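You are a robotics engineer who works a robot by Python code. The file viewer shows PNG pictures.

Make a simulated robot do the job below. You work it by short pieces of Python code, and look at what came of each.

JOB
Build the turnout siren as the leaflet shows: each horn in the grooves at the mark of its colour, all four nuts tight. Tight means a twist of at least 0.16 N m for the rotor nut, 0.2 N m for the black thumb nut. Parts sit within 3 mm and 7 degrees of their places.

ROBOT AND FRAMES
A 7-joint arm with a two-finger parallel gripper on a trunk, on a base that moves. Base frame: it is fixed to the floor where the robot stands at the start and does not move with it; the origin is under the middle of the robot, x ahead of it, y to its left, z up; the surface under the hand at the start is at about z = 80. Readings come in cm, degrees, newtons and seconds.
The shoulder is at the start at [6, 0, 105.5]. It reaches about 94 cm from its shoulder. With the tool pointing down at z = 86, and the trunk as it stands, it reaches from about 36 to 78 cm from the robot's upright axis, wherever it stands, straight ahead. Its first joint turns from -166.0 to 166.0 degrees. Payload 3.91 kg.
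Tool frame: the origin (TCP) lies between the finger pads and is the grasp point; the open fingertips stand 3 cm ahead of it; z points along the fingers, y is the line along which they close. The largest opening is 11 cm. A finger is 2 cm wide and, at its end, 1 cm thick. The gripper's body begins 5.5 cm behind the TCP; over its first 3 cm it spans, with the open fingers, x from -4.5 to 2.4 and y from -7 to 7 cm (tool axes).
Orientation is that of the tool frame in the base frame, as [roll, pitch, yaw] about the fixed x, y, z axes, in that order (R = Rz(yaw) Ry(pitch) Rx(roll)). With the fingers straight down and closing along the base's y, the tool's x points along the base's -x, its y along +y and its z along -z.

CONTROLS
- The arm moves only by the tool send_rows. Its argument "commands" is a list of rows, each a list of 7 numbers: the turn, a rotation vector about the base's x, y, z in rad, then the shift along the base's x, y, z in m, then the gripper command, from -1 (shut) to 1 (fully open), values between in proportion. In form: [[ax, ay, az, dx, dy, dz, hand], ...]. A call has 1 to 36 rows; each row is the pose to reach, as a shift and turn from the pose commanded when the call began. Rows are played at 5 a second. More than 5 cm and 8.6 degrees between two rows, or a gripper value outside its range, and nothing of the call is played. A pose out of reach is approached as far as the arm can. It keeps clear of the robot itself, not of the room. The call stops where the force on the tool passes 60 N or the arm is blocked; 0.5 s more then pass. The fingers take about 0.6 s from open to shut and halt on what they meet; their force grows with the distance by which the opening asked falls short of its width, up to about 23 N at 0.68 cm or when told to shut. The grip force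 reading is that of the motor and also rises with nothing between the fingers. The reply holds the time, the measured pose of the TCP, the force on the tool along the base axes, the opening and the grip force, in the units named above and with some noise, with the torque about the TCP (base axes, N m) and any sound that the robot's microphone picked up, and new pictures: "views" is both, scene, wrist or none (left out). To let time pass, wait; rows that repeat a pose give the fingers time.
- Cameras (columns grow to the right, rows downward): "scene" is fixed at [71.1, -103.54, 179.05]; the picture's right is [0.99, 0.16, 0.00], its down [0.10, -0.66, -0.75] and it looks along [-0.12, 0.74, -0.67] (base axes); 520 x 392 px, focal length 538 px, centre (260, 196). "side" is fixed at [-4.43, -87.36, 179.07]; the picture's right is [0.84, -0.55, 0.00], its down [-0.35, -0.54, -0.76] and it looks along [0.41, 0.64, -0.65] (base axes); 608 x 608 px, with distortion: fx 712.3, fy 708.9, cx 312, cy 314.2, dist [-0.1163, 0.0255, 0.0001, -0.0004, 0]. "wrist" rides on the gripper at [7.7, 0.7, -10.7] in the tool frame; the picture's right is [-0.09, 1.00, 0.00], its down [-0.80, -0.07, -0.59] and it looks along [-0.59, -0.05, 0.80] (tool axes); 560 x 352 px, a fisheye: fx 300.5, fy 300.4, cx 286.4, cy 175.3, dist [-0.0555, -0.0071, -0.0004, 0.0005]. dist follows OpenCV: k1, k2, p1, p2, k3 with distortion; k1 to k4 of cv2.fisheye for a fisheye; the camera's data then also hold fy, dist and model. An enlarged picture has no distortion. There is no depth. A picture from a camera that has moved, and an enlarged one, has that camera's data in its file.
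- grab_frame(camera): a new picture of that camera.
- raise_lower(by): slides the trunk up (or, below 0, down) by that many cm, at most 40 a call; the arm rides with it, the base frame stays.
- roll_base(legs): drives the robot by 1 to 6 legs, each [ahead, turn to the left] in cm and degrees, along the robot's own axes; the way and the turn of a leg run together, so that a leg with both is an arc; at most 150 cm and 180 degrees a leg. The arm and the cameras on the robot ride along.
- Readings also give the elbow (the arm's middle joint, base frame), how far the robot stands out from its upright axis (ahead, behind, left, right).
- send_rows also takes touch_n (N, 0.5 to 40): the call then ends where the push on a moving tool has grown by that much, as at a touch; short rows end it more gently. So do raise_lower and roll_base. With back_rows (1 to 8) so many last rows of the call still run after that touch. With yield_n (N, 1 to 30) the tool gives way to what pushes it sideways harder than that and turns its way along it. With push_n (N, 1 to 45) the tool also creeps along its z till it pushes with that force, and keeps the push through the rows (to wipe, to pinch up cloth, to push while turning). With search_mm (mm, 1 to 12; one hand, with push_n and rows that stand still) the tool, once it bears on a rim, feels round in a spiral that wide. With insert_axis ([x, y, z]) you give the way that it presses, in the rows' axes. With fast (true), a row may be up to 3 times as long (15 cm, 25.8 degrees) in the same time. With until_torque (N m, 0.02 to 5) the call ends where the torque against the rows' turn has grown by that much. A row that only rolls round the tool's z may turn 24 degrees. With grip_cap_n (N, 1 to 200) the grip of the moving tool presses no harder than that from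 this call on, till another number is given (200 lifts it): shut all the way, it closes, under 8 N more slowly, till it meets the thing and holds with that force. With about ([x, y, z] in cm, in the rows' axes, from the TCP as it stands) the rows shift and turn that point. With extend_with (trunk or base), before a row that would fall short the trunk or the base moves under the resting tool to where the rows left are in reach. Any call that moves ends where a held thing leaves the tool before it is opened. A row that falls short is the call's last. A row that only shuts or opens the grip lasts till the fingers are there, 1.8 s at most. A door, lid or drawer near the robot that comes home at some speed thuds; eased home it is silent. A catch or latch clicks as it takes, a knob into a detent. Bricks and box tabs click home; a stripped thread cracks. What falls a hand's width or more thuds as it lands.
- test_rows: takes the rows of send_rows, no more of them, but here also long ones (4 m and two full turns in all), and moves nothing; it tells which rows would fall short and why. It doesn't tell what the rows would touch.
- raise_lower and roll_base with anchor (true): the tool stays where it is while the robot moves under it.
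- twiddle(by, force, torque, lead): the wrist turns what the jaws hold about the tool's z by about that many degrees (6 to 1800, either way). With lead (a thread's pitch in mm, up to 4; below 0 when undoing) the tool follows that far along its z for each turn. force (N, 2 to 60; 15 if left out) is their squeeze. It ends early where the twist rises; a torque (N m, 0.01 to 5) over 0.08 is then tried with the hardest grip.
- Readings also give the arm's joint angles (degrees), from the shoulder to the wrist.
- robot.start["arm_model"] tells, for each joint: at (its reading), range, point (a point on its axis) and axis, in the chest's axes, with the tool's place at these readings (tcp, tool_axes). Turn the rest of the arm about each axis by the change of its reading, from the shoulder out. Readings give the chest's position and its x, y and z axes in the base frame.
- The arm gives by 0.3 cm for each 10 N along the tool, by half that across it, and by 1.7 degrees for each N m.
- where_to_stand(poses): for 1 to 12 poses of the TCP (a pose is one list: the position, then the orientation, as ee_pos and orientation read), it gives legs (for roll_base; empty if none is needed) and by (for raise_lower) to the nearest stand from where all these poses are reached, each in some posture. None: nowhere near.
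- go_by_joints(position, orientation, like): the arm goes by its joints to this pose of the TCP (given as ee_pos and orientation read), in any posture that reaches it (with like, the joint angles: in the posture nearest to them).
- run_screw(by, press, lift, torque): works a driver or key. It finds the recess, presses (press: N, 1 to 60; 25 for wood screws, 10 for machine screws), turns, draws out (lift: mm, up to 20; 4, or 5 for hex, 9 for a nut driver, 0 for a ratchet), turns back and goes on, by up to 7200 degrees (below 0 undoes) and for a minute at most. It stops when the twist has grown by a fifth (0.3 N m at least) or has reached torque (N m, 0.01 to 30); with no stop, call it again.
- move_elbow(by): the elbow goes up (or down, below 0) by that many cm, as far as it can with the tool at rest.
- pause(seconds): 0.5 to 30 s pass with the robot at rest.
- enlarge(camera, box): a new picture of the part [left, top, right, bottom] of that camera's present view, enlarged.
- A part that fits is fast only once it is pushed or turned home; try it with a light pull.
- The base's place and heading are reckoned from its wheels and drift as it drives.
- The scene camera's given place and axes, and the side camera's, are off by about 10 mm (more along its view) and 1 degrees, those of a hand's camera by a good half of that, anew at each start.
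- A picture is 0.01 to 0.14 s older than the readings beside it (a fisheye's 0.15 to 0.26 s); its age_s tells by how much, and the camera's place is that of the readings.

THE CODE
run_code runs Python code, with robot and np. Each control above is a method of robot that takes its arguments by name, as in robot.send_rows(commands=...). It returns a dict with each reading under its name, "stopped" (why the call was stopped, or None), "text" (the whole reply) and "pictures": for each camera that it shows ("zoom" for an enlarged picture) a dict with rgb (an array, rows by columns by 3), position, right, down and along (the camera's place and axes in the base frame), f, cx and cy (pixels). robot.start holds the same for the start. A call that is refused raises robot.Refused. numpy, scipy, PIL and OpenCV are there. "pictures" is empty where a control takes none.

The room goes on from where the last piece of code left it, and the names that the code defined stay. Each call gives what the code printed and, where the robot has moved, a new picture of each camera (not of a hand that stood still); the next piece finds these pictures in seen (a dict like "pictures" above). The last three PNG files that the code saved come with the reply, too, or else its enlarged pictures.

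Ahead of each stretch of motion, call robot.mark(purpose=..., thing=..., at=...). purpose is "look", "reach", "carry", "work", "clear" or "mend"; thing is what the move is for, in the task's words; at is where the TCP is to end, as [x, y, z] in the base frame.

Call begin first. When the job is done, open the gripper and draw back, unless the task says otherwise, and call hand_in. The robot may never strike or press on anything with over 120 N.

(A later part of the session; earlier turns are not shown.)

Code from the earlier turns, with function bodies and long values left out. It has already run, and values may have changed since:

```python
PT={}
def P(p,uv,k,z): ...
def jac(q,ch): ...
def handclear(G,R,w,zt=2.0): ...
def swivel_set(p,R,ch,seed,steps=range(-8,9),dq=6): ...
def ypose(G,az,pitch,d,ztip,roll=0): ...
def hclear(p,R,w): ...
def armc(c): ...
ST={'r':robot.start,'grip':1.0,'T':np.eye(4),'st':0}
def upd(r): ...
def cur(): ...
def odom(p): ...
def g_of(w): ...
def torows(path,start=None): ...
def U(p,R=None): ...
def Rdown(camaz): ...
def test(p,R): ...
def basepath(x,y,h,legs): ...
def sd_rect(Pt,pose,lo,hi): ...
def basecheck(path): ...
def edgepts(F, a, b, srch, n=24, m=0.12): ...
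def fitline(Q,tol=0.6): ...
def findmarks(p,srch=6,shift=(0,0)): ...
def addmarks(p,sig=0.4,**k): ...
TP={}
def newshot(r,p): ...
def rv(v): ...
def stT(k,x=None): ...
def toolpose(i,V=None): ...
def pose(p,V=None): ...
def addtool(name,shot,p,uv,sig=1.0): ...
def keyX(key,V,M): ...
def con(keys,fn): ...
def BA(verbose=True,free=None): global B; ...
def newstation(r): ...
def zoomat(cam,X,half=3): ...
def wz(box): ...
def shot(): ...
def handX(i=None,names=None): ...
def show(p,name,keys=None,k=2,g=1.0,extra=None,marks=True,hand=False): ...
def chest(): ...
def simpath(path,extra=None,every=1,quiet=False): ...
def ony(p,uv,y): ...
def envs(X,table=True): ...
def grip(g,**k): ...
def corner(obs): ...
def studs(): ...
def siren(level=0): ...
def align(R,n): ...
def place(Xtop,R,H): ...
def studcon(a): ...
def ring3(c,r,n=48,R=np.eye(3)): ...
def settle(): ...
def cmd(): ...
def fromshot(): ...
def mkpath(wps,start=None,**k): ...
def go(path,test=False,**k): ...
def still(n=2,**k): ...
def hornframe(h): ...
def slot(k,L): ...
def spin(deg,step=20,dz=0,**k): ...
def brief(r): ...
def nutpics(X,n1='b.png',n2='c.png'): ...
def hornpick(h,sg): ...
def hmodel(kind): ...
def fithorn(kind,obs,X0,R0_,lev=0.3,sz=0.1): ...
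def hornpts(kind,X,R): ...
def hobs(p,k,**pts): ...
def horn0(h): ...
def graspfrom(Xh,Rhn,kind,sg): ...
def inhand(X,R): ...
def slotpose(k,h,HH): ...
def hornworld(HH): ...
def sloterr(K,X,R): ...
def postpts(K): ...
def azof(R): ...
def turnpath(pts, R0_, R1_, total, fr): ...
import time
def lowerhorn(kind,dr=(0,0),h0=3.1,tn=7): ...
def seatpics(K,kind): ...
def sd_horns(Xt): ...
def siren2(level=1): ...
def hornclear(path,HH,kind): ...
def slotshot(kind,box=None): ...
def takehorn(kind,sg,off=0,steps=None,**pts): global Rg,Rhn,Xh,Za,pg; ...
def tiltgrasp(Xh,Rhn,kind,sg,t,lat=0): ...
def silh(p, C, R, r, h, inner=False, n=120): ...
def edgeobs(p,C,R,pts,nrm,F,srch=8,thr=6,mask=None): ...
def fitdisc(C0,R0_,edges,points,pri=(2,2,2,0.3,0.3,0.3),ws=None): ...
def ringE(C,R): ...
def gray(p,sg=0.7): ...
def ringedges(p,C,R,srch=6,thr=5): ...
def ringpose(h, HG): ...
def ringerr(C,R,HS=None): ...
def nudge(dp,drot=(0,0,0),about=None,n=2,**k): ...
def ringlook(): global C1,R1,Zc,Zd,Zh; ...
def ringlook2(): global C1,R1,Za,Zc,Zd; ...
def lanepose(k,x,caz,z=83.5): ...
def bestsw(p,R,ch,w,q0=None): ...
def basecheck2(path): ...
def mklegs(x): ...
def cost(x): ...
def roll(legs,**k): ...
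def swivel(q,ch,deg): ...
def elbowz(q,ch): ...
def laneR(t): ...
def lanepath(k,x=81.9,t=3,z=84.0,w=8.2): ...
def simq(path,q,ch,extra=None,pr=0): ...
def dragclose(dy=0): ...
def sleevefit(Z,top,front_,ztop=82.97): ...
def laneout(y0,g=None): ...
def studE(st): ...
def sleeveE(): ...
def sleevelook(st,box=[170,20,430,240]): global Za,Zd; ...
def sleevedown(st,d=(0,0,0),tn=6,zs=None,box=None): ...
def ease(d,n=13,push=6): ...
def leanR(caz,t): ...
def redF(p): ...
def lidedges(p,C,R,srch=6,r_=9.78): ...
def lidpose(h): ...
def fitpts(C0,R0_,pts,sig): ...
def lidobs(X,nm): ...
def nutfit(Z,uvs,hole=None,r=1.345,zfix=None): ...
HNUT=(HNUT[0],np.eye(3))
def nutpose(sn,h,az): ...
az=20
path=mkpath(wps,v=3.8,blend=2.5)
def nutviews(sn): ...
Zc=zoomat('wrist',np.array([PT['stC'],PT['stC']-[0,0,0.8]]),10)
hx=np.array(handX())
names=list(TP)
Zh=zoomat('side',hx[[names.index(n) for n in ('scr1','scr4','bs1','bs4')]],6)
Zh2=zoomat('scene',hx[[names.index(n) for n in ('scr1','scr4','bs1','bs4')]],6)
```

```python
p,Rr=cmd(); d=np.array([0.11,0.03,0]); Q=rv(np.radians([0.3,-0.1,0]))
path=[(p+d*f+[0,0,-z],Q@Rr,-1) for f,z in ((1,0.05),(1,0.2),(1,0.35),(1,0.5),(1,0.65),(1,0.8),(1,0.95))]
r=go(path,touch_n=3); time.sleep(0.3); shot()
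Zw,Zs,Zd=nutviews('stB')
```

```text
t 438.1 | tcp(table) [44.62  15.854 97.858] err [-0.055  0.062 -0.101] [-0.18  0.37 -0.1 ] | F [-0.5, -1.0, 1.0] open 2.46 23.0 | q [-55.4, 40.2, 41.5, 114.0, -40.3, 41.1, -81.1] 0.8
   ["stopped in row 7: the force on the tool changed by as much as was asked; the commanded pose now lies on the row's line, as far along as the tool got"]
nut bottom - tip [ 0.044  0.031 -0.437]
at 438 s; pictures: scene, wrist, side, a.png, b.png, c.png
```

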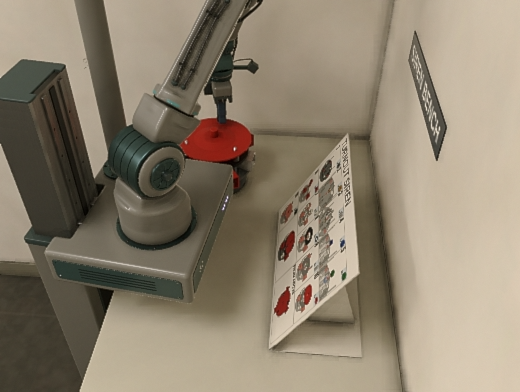

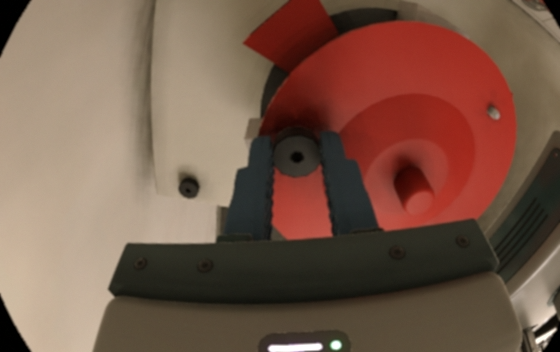

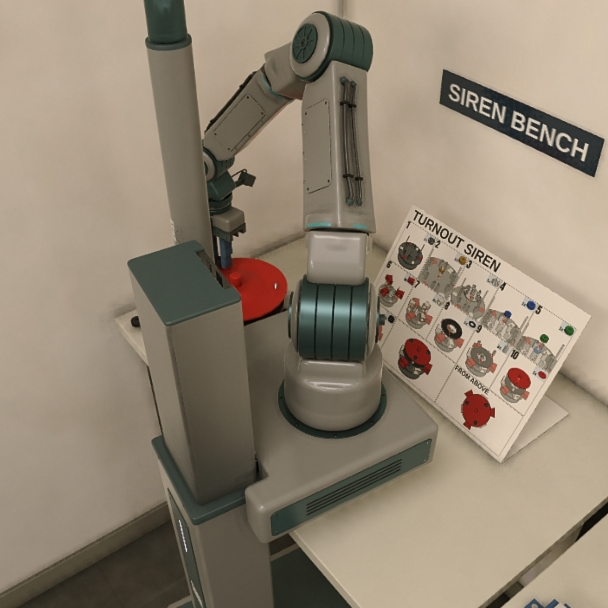

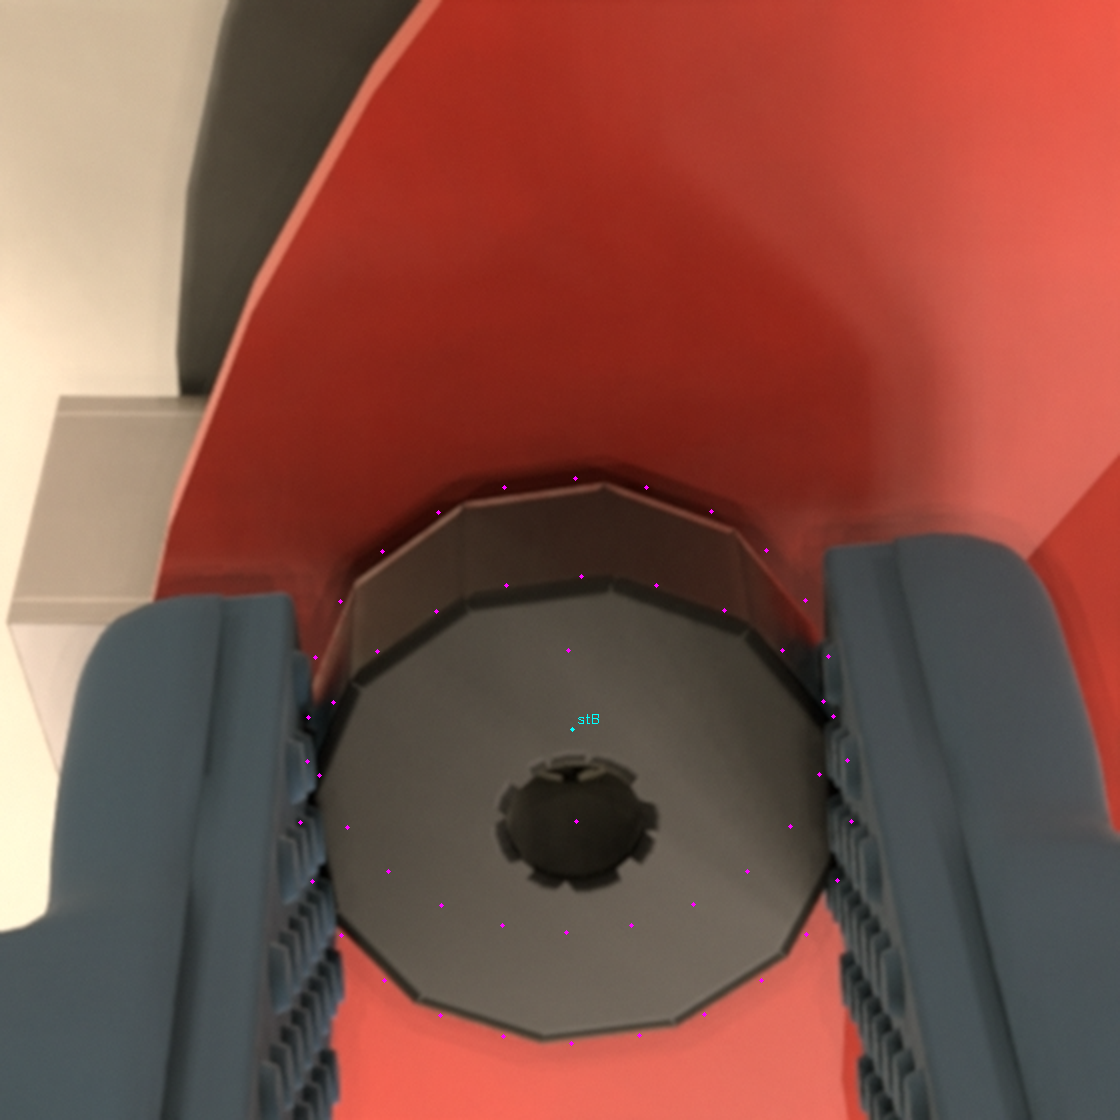

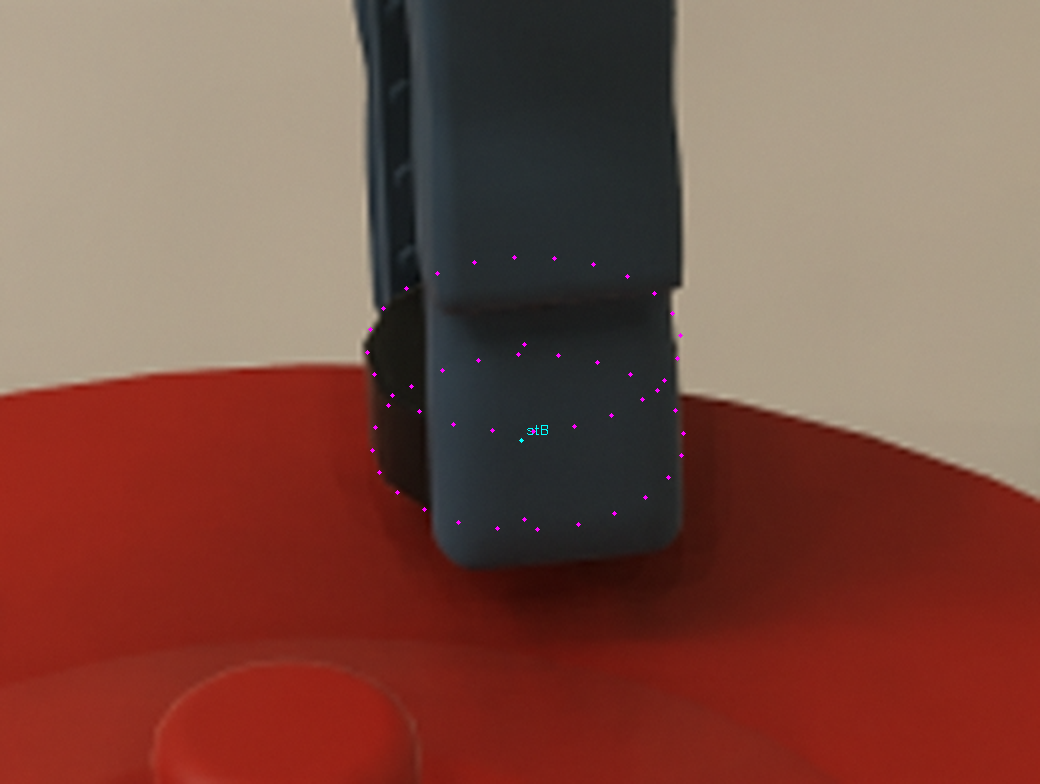

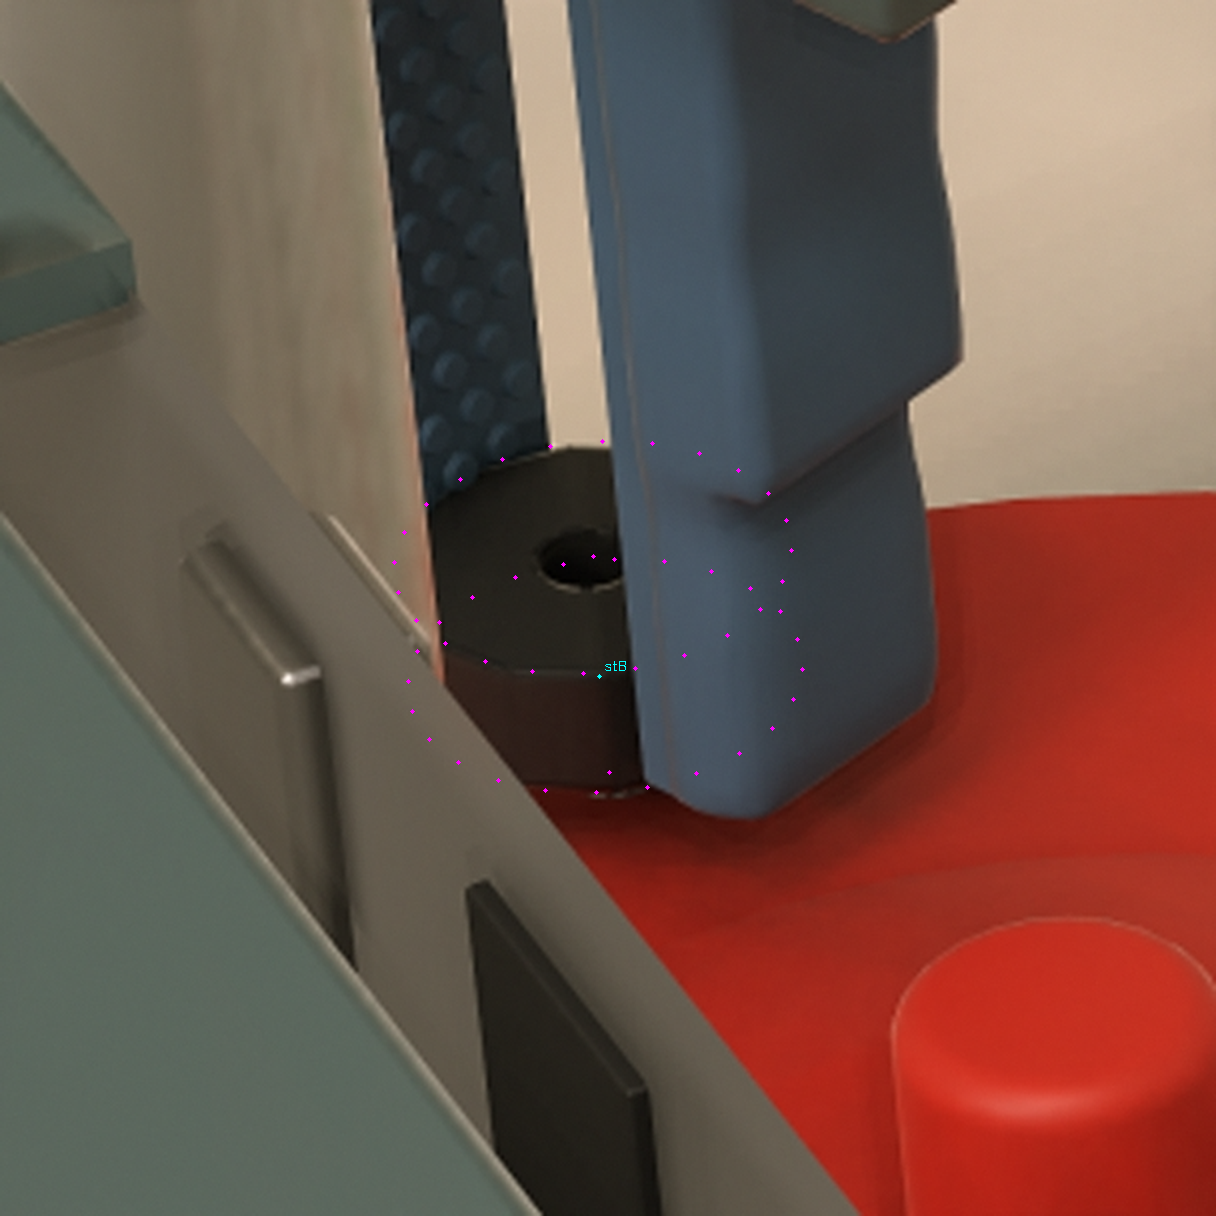

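```python
print([l for l in ST['r']['text'].split('\n') if 'allow' in l])
robot.mark(purpose='work',thing='black thumb nut',at=[float(v) for v in nutpose('stB',-0.82,az)[0]])
r=spin(220,push_n=4,until_torque=0.12); time.sleep(0.3); shot()
Zw,Zs,Zd=nutviews('stB')
```

```text
["joints allow a turn about the tool's z of: [290.0, -110.0]"]
['time: 440.8', 'orientation: [179.7, -0.7, 159.3]', 'wrist_force: [-0.9, -0.7, 2.6]', 'wrist_torque: [-0.05, -0.02, 0.02]', 'opening: 2.45', 'finger_force: 23.0', 'joint angles: [-97.1, 33.2, -11.6, 114.2, 12.6, 33.4, 93.4]', "joints allow a turn about the tool's z of: [80.0, -330.0]"]
nut bottom - tip [-0.163  0.145 -0.427]
at 441 s; pictures: scene, wrist, side, a.png, b.png, c.png
```

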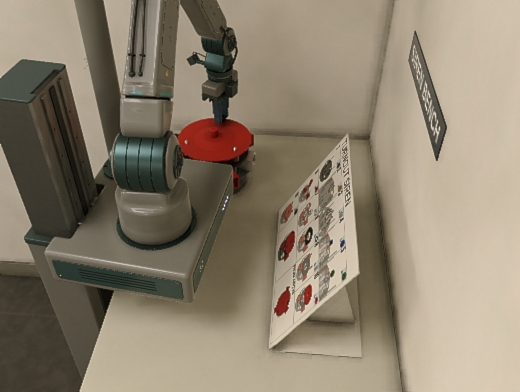

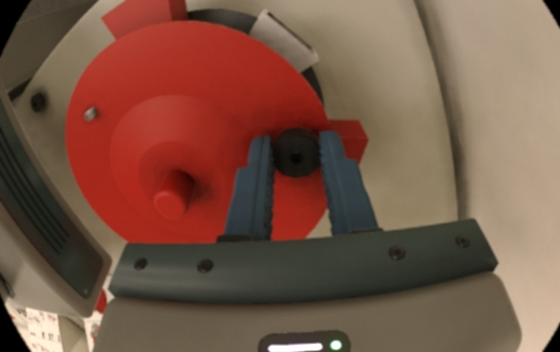

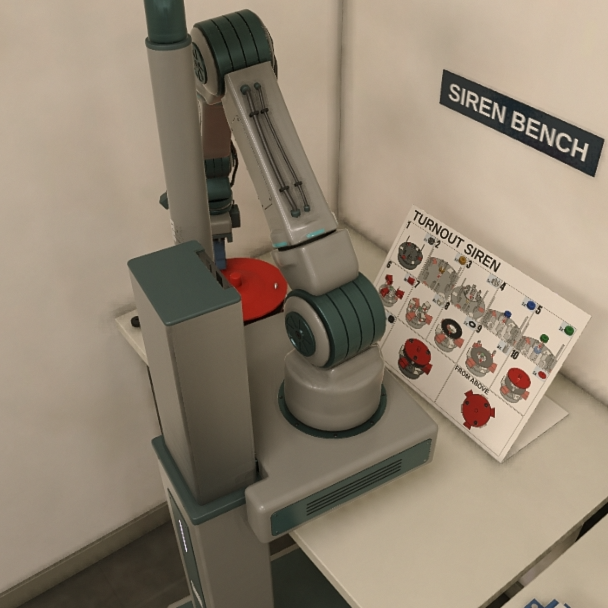

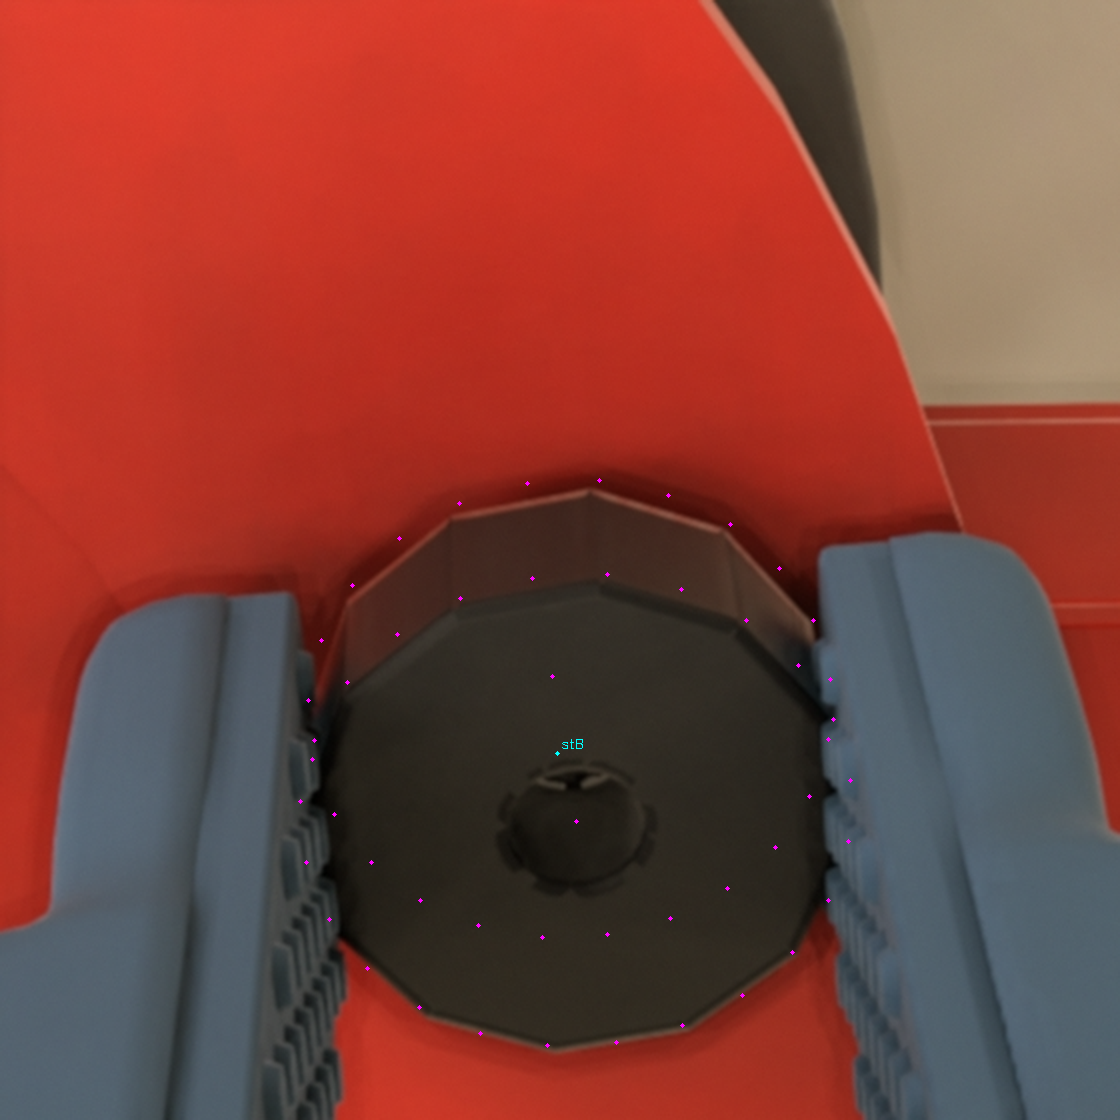

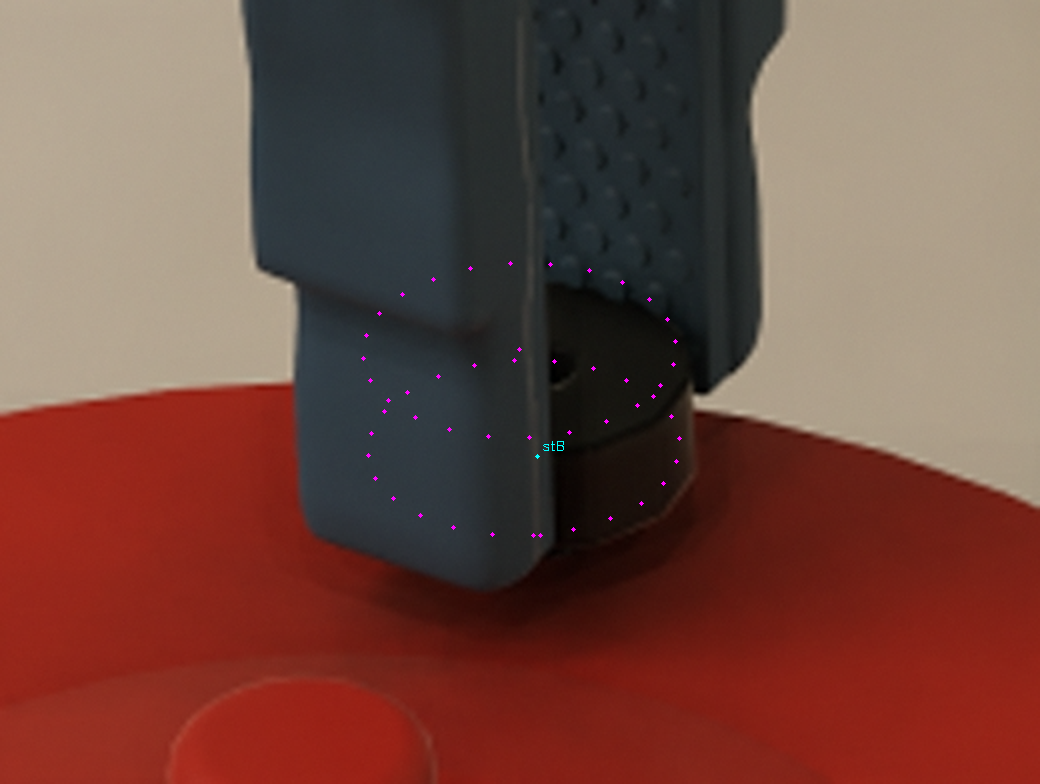

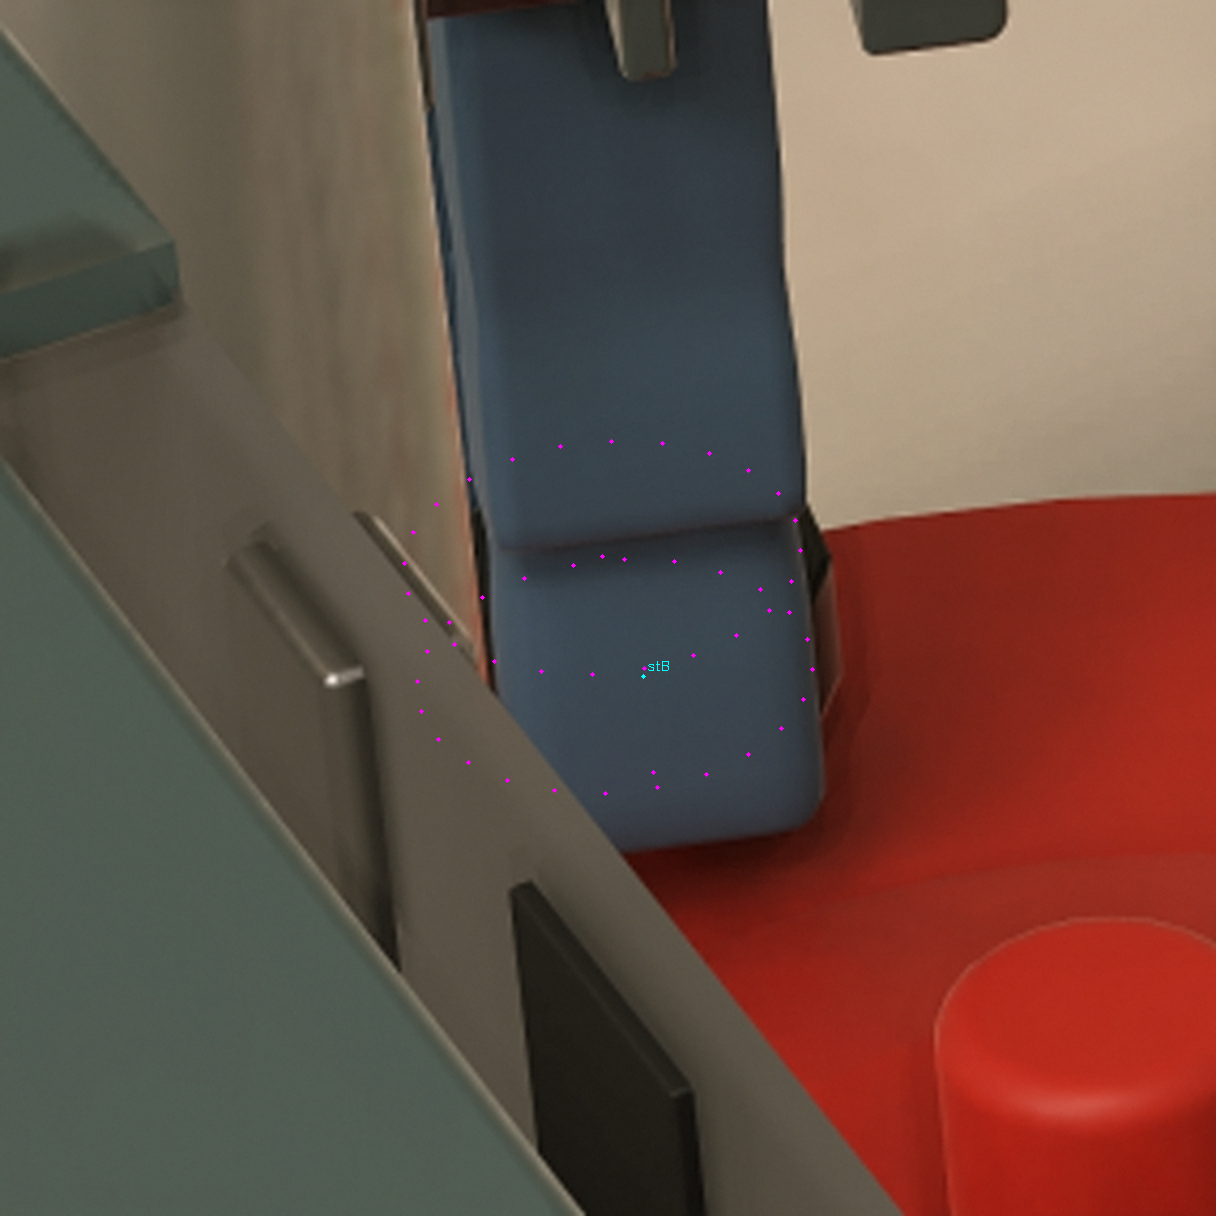

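```python
r=upd(robot.twiddle(by=1800,force=15,torque=0.3,lead=1.0)); ST['cmd']=None; print(r['text']); time.sleep(0.3); shot()
Zw,Zs,Zd=nutviews('stB')
```

```text
time: 504.2
ee_pos: [43.86, 18.81, 97.47]
orientation: [-180.0, -0.5, 98.7]
wrist_force: [0.8, 0.2, 1.4]
mean force: [-0.23, -0.21, -0.61]
wrist_torque: [0.01, -0.03, 0.01]
opening: 3.84
finger_force: 0.0
joint angles: [-105.9, 35.0, -22.4, 114.4, 23.2, 34.3, 145.0]
elbow: [34.94, -2.7, 144.66]
trunk travel left (down, up): [-60.2, 0.8]
robot x, y, heading: [33.04, -26.77, -4.5]
stands out: [25.1, 25.2, 56.1, 25.8]
chest position: [32.77, -26.52, 115.7]
chest axes: [[0.9973, -0.0728, 0.0], [0.0728, 0.9973, -0.0003], [0.0, 0.0003, 1.0]]
fingers rolled: 1140.0
strokes: 7
nut bottom - tip [-0.024  0.061 -0.801]
at 504 s; pictures: scene, wrist, side, a.png, b.png, c.png
```

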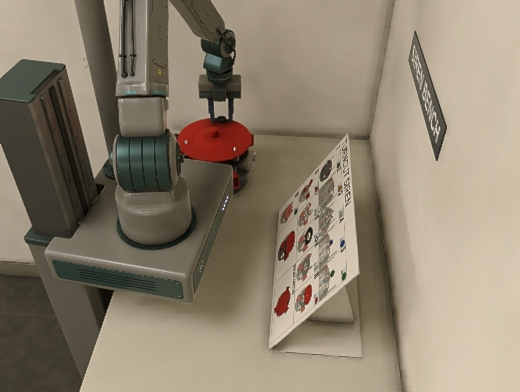

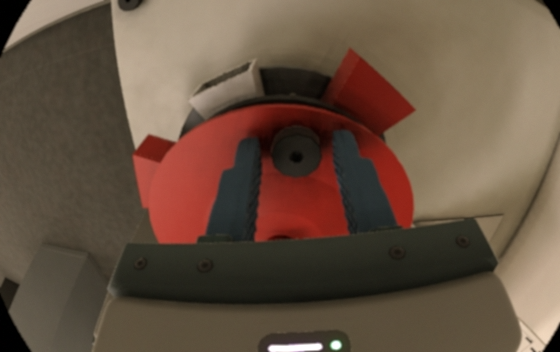

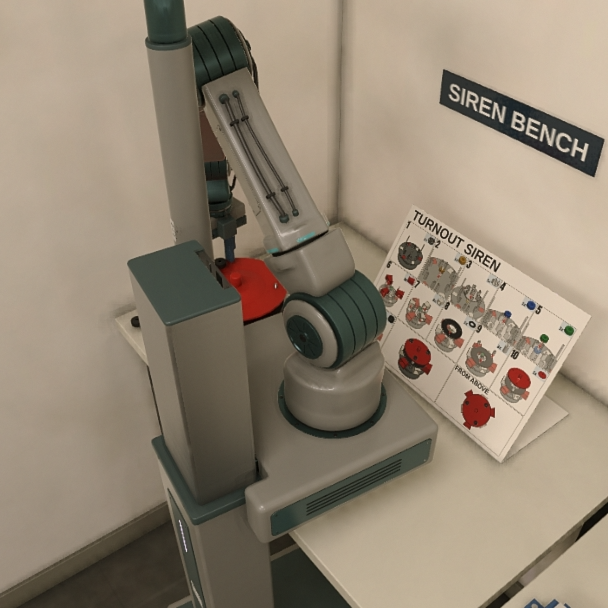

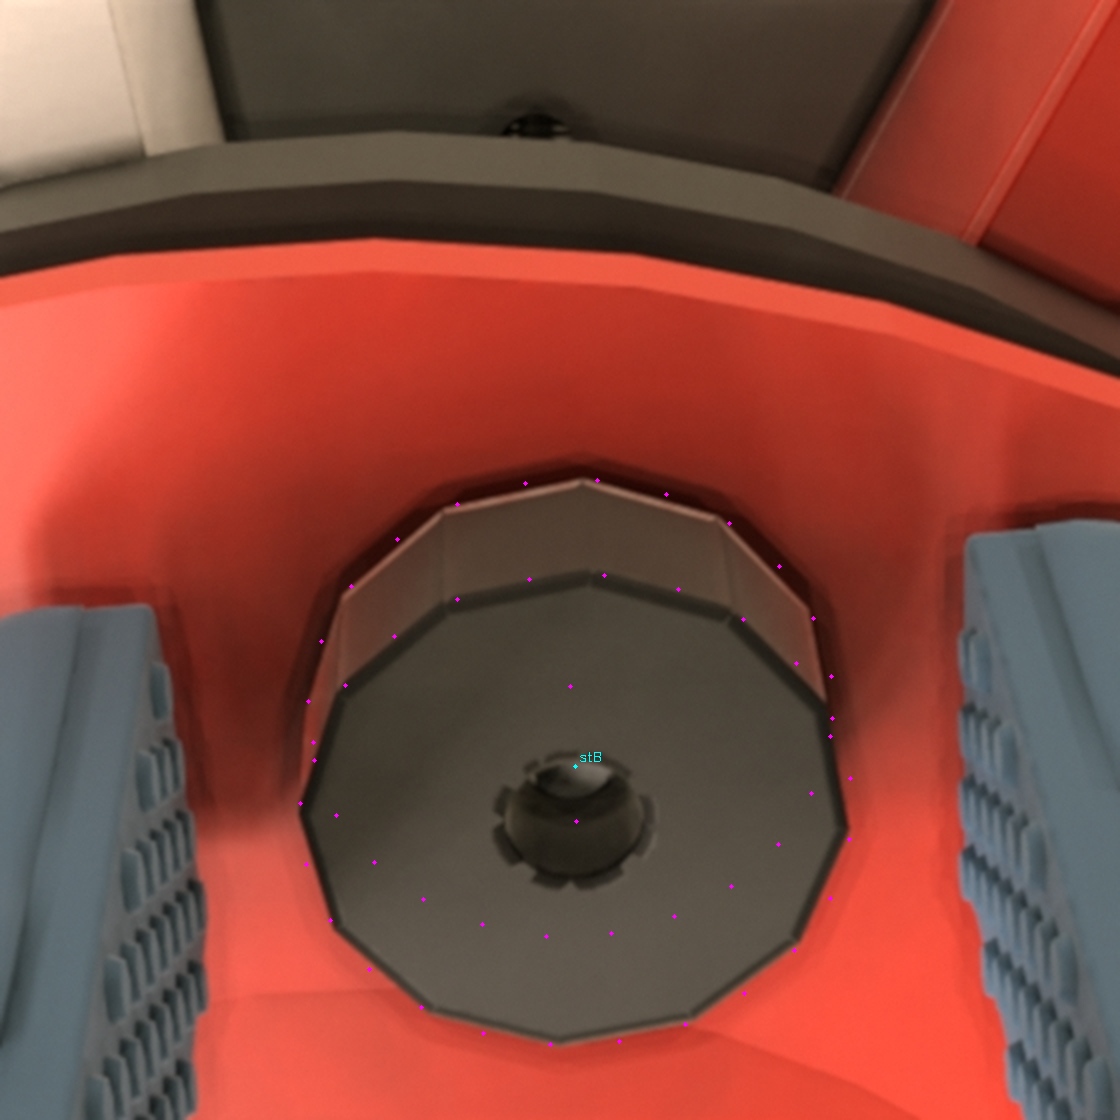

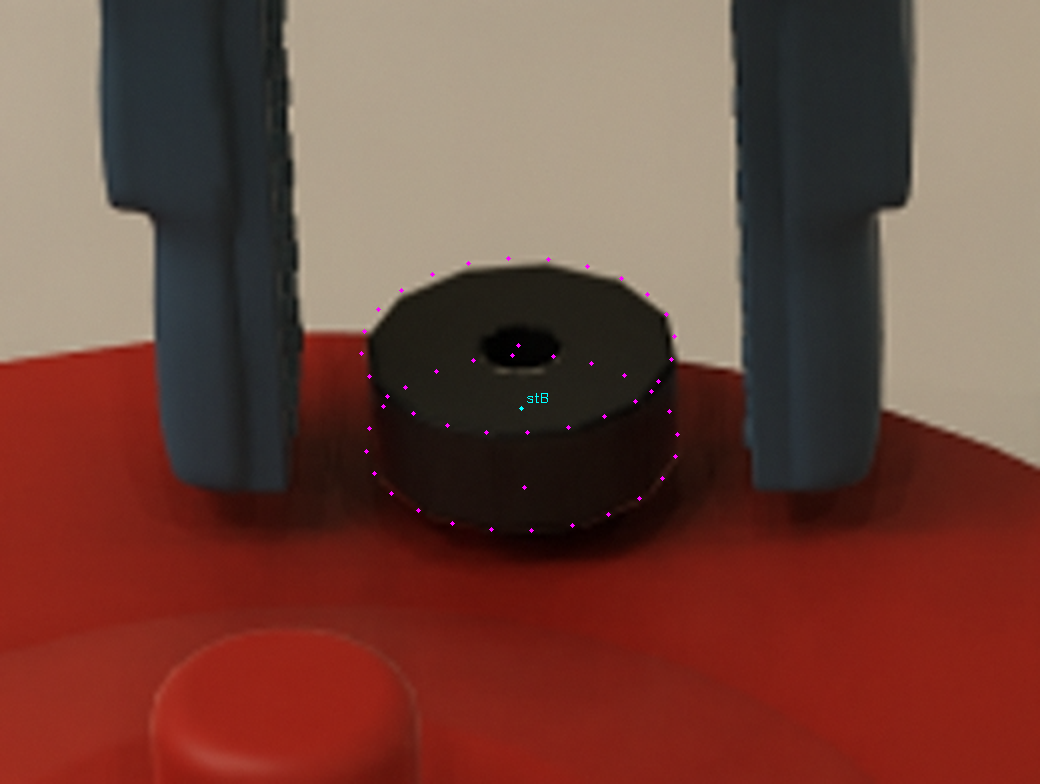

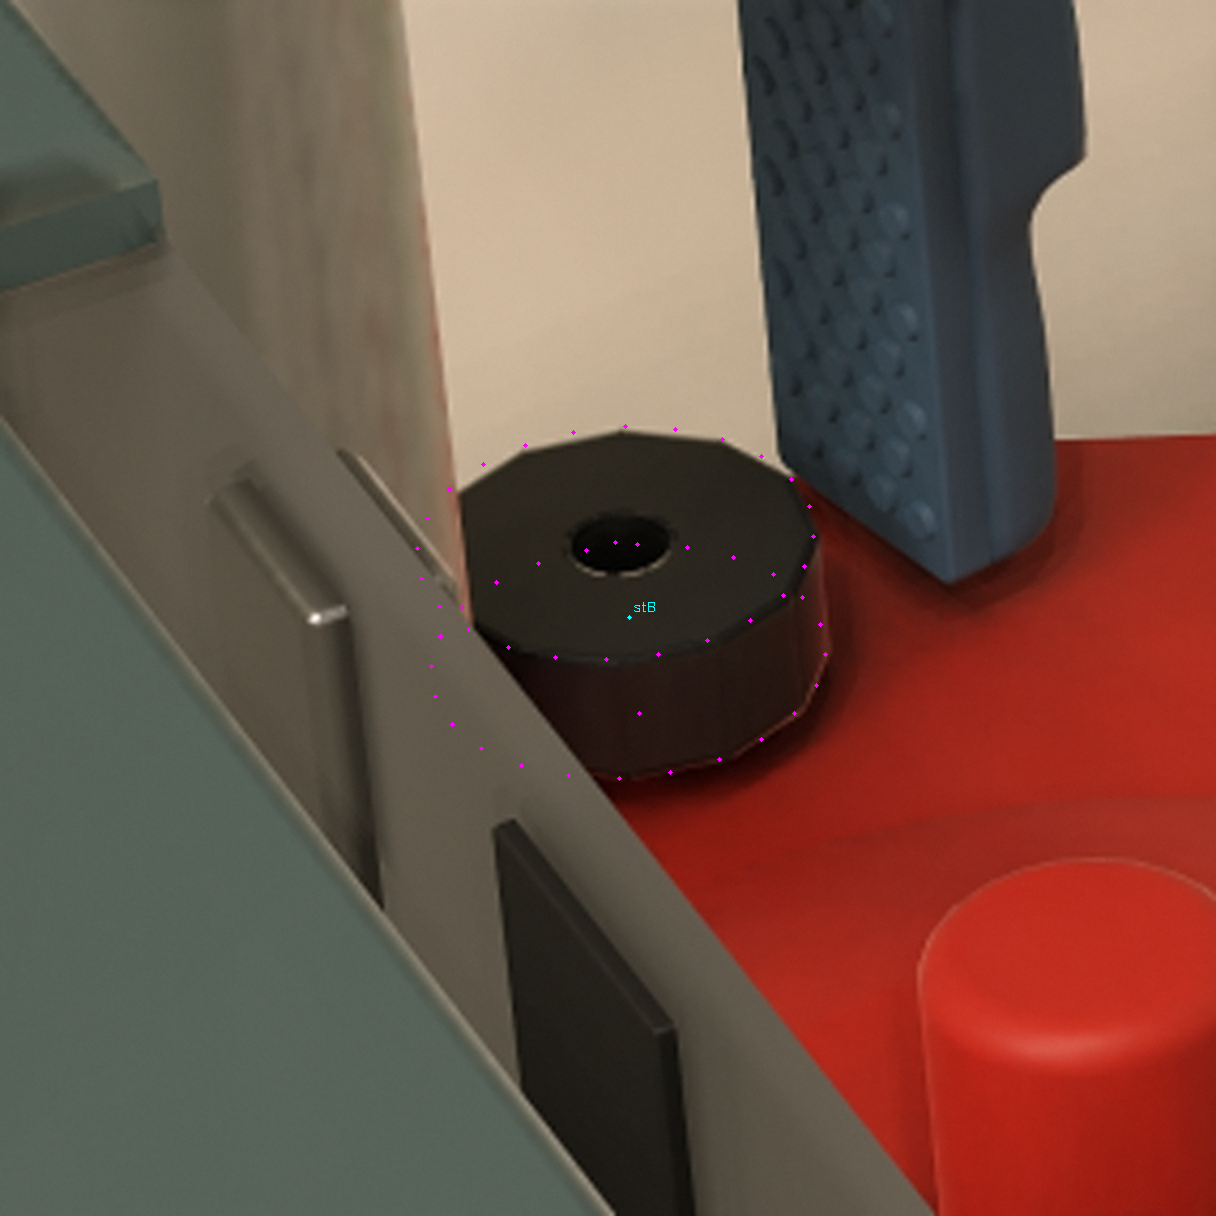

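```python
print(r['stopped'])
r=upd(robot.twiddle(by=720,force=15,torque=0.3,lead=1.0)); ST['cmd']=None; print(r['text'],r['stopped']); time.sleep(0.3); shot()
Zw,Zs,Zd=nutviews('stB')
```

```text
None
time: 559.3
ee_pos: [43.79, 18.94, 97.3]
orientation: [179.5, 0.5, -144.6]
wrist_force: [0.7, 0.4, -0.2]
mean force: [-0.08, -0.22, 0.23]
wrist_torque: [-0.04, 0.03, -0.01]
opening: 3.8
finger_force: 0.0
joint angles: [-82.0, 33.6, 7.4, 114.4, -7.9, 31.8, 55.2]
elbow: [43.1, -3.45, 145.31]
trunk travel left (down, up): [-60.2, 0.8]
robot x, y, heading: [33.04, -26.77, -4.5]
stands out: [25.1, 25.2, 52.0, 25.8]
chest position: [32.77, -26.52, 115.7]
chest axes: [[0.9974, -0.0727, 0.0], [0.0727, 0.9974, -0.0003], [0.0, 0.0003, 1.0]]
fingers rolled: 599.0
strokes: 6
stopped: the twist at the wrist rose to the torque asked for the twist at the wrist rose to the torque asked for
nut bottom - tip [-0.039  0.079 -1.066]
at 559 s; pictures: scene, wrist, side, a.png, b.png, c.png
```

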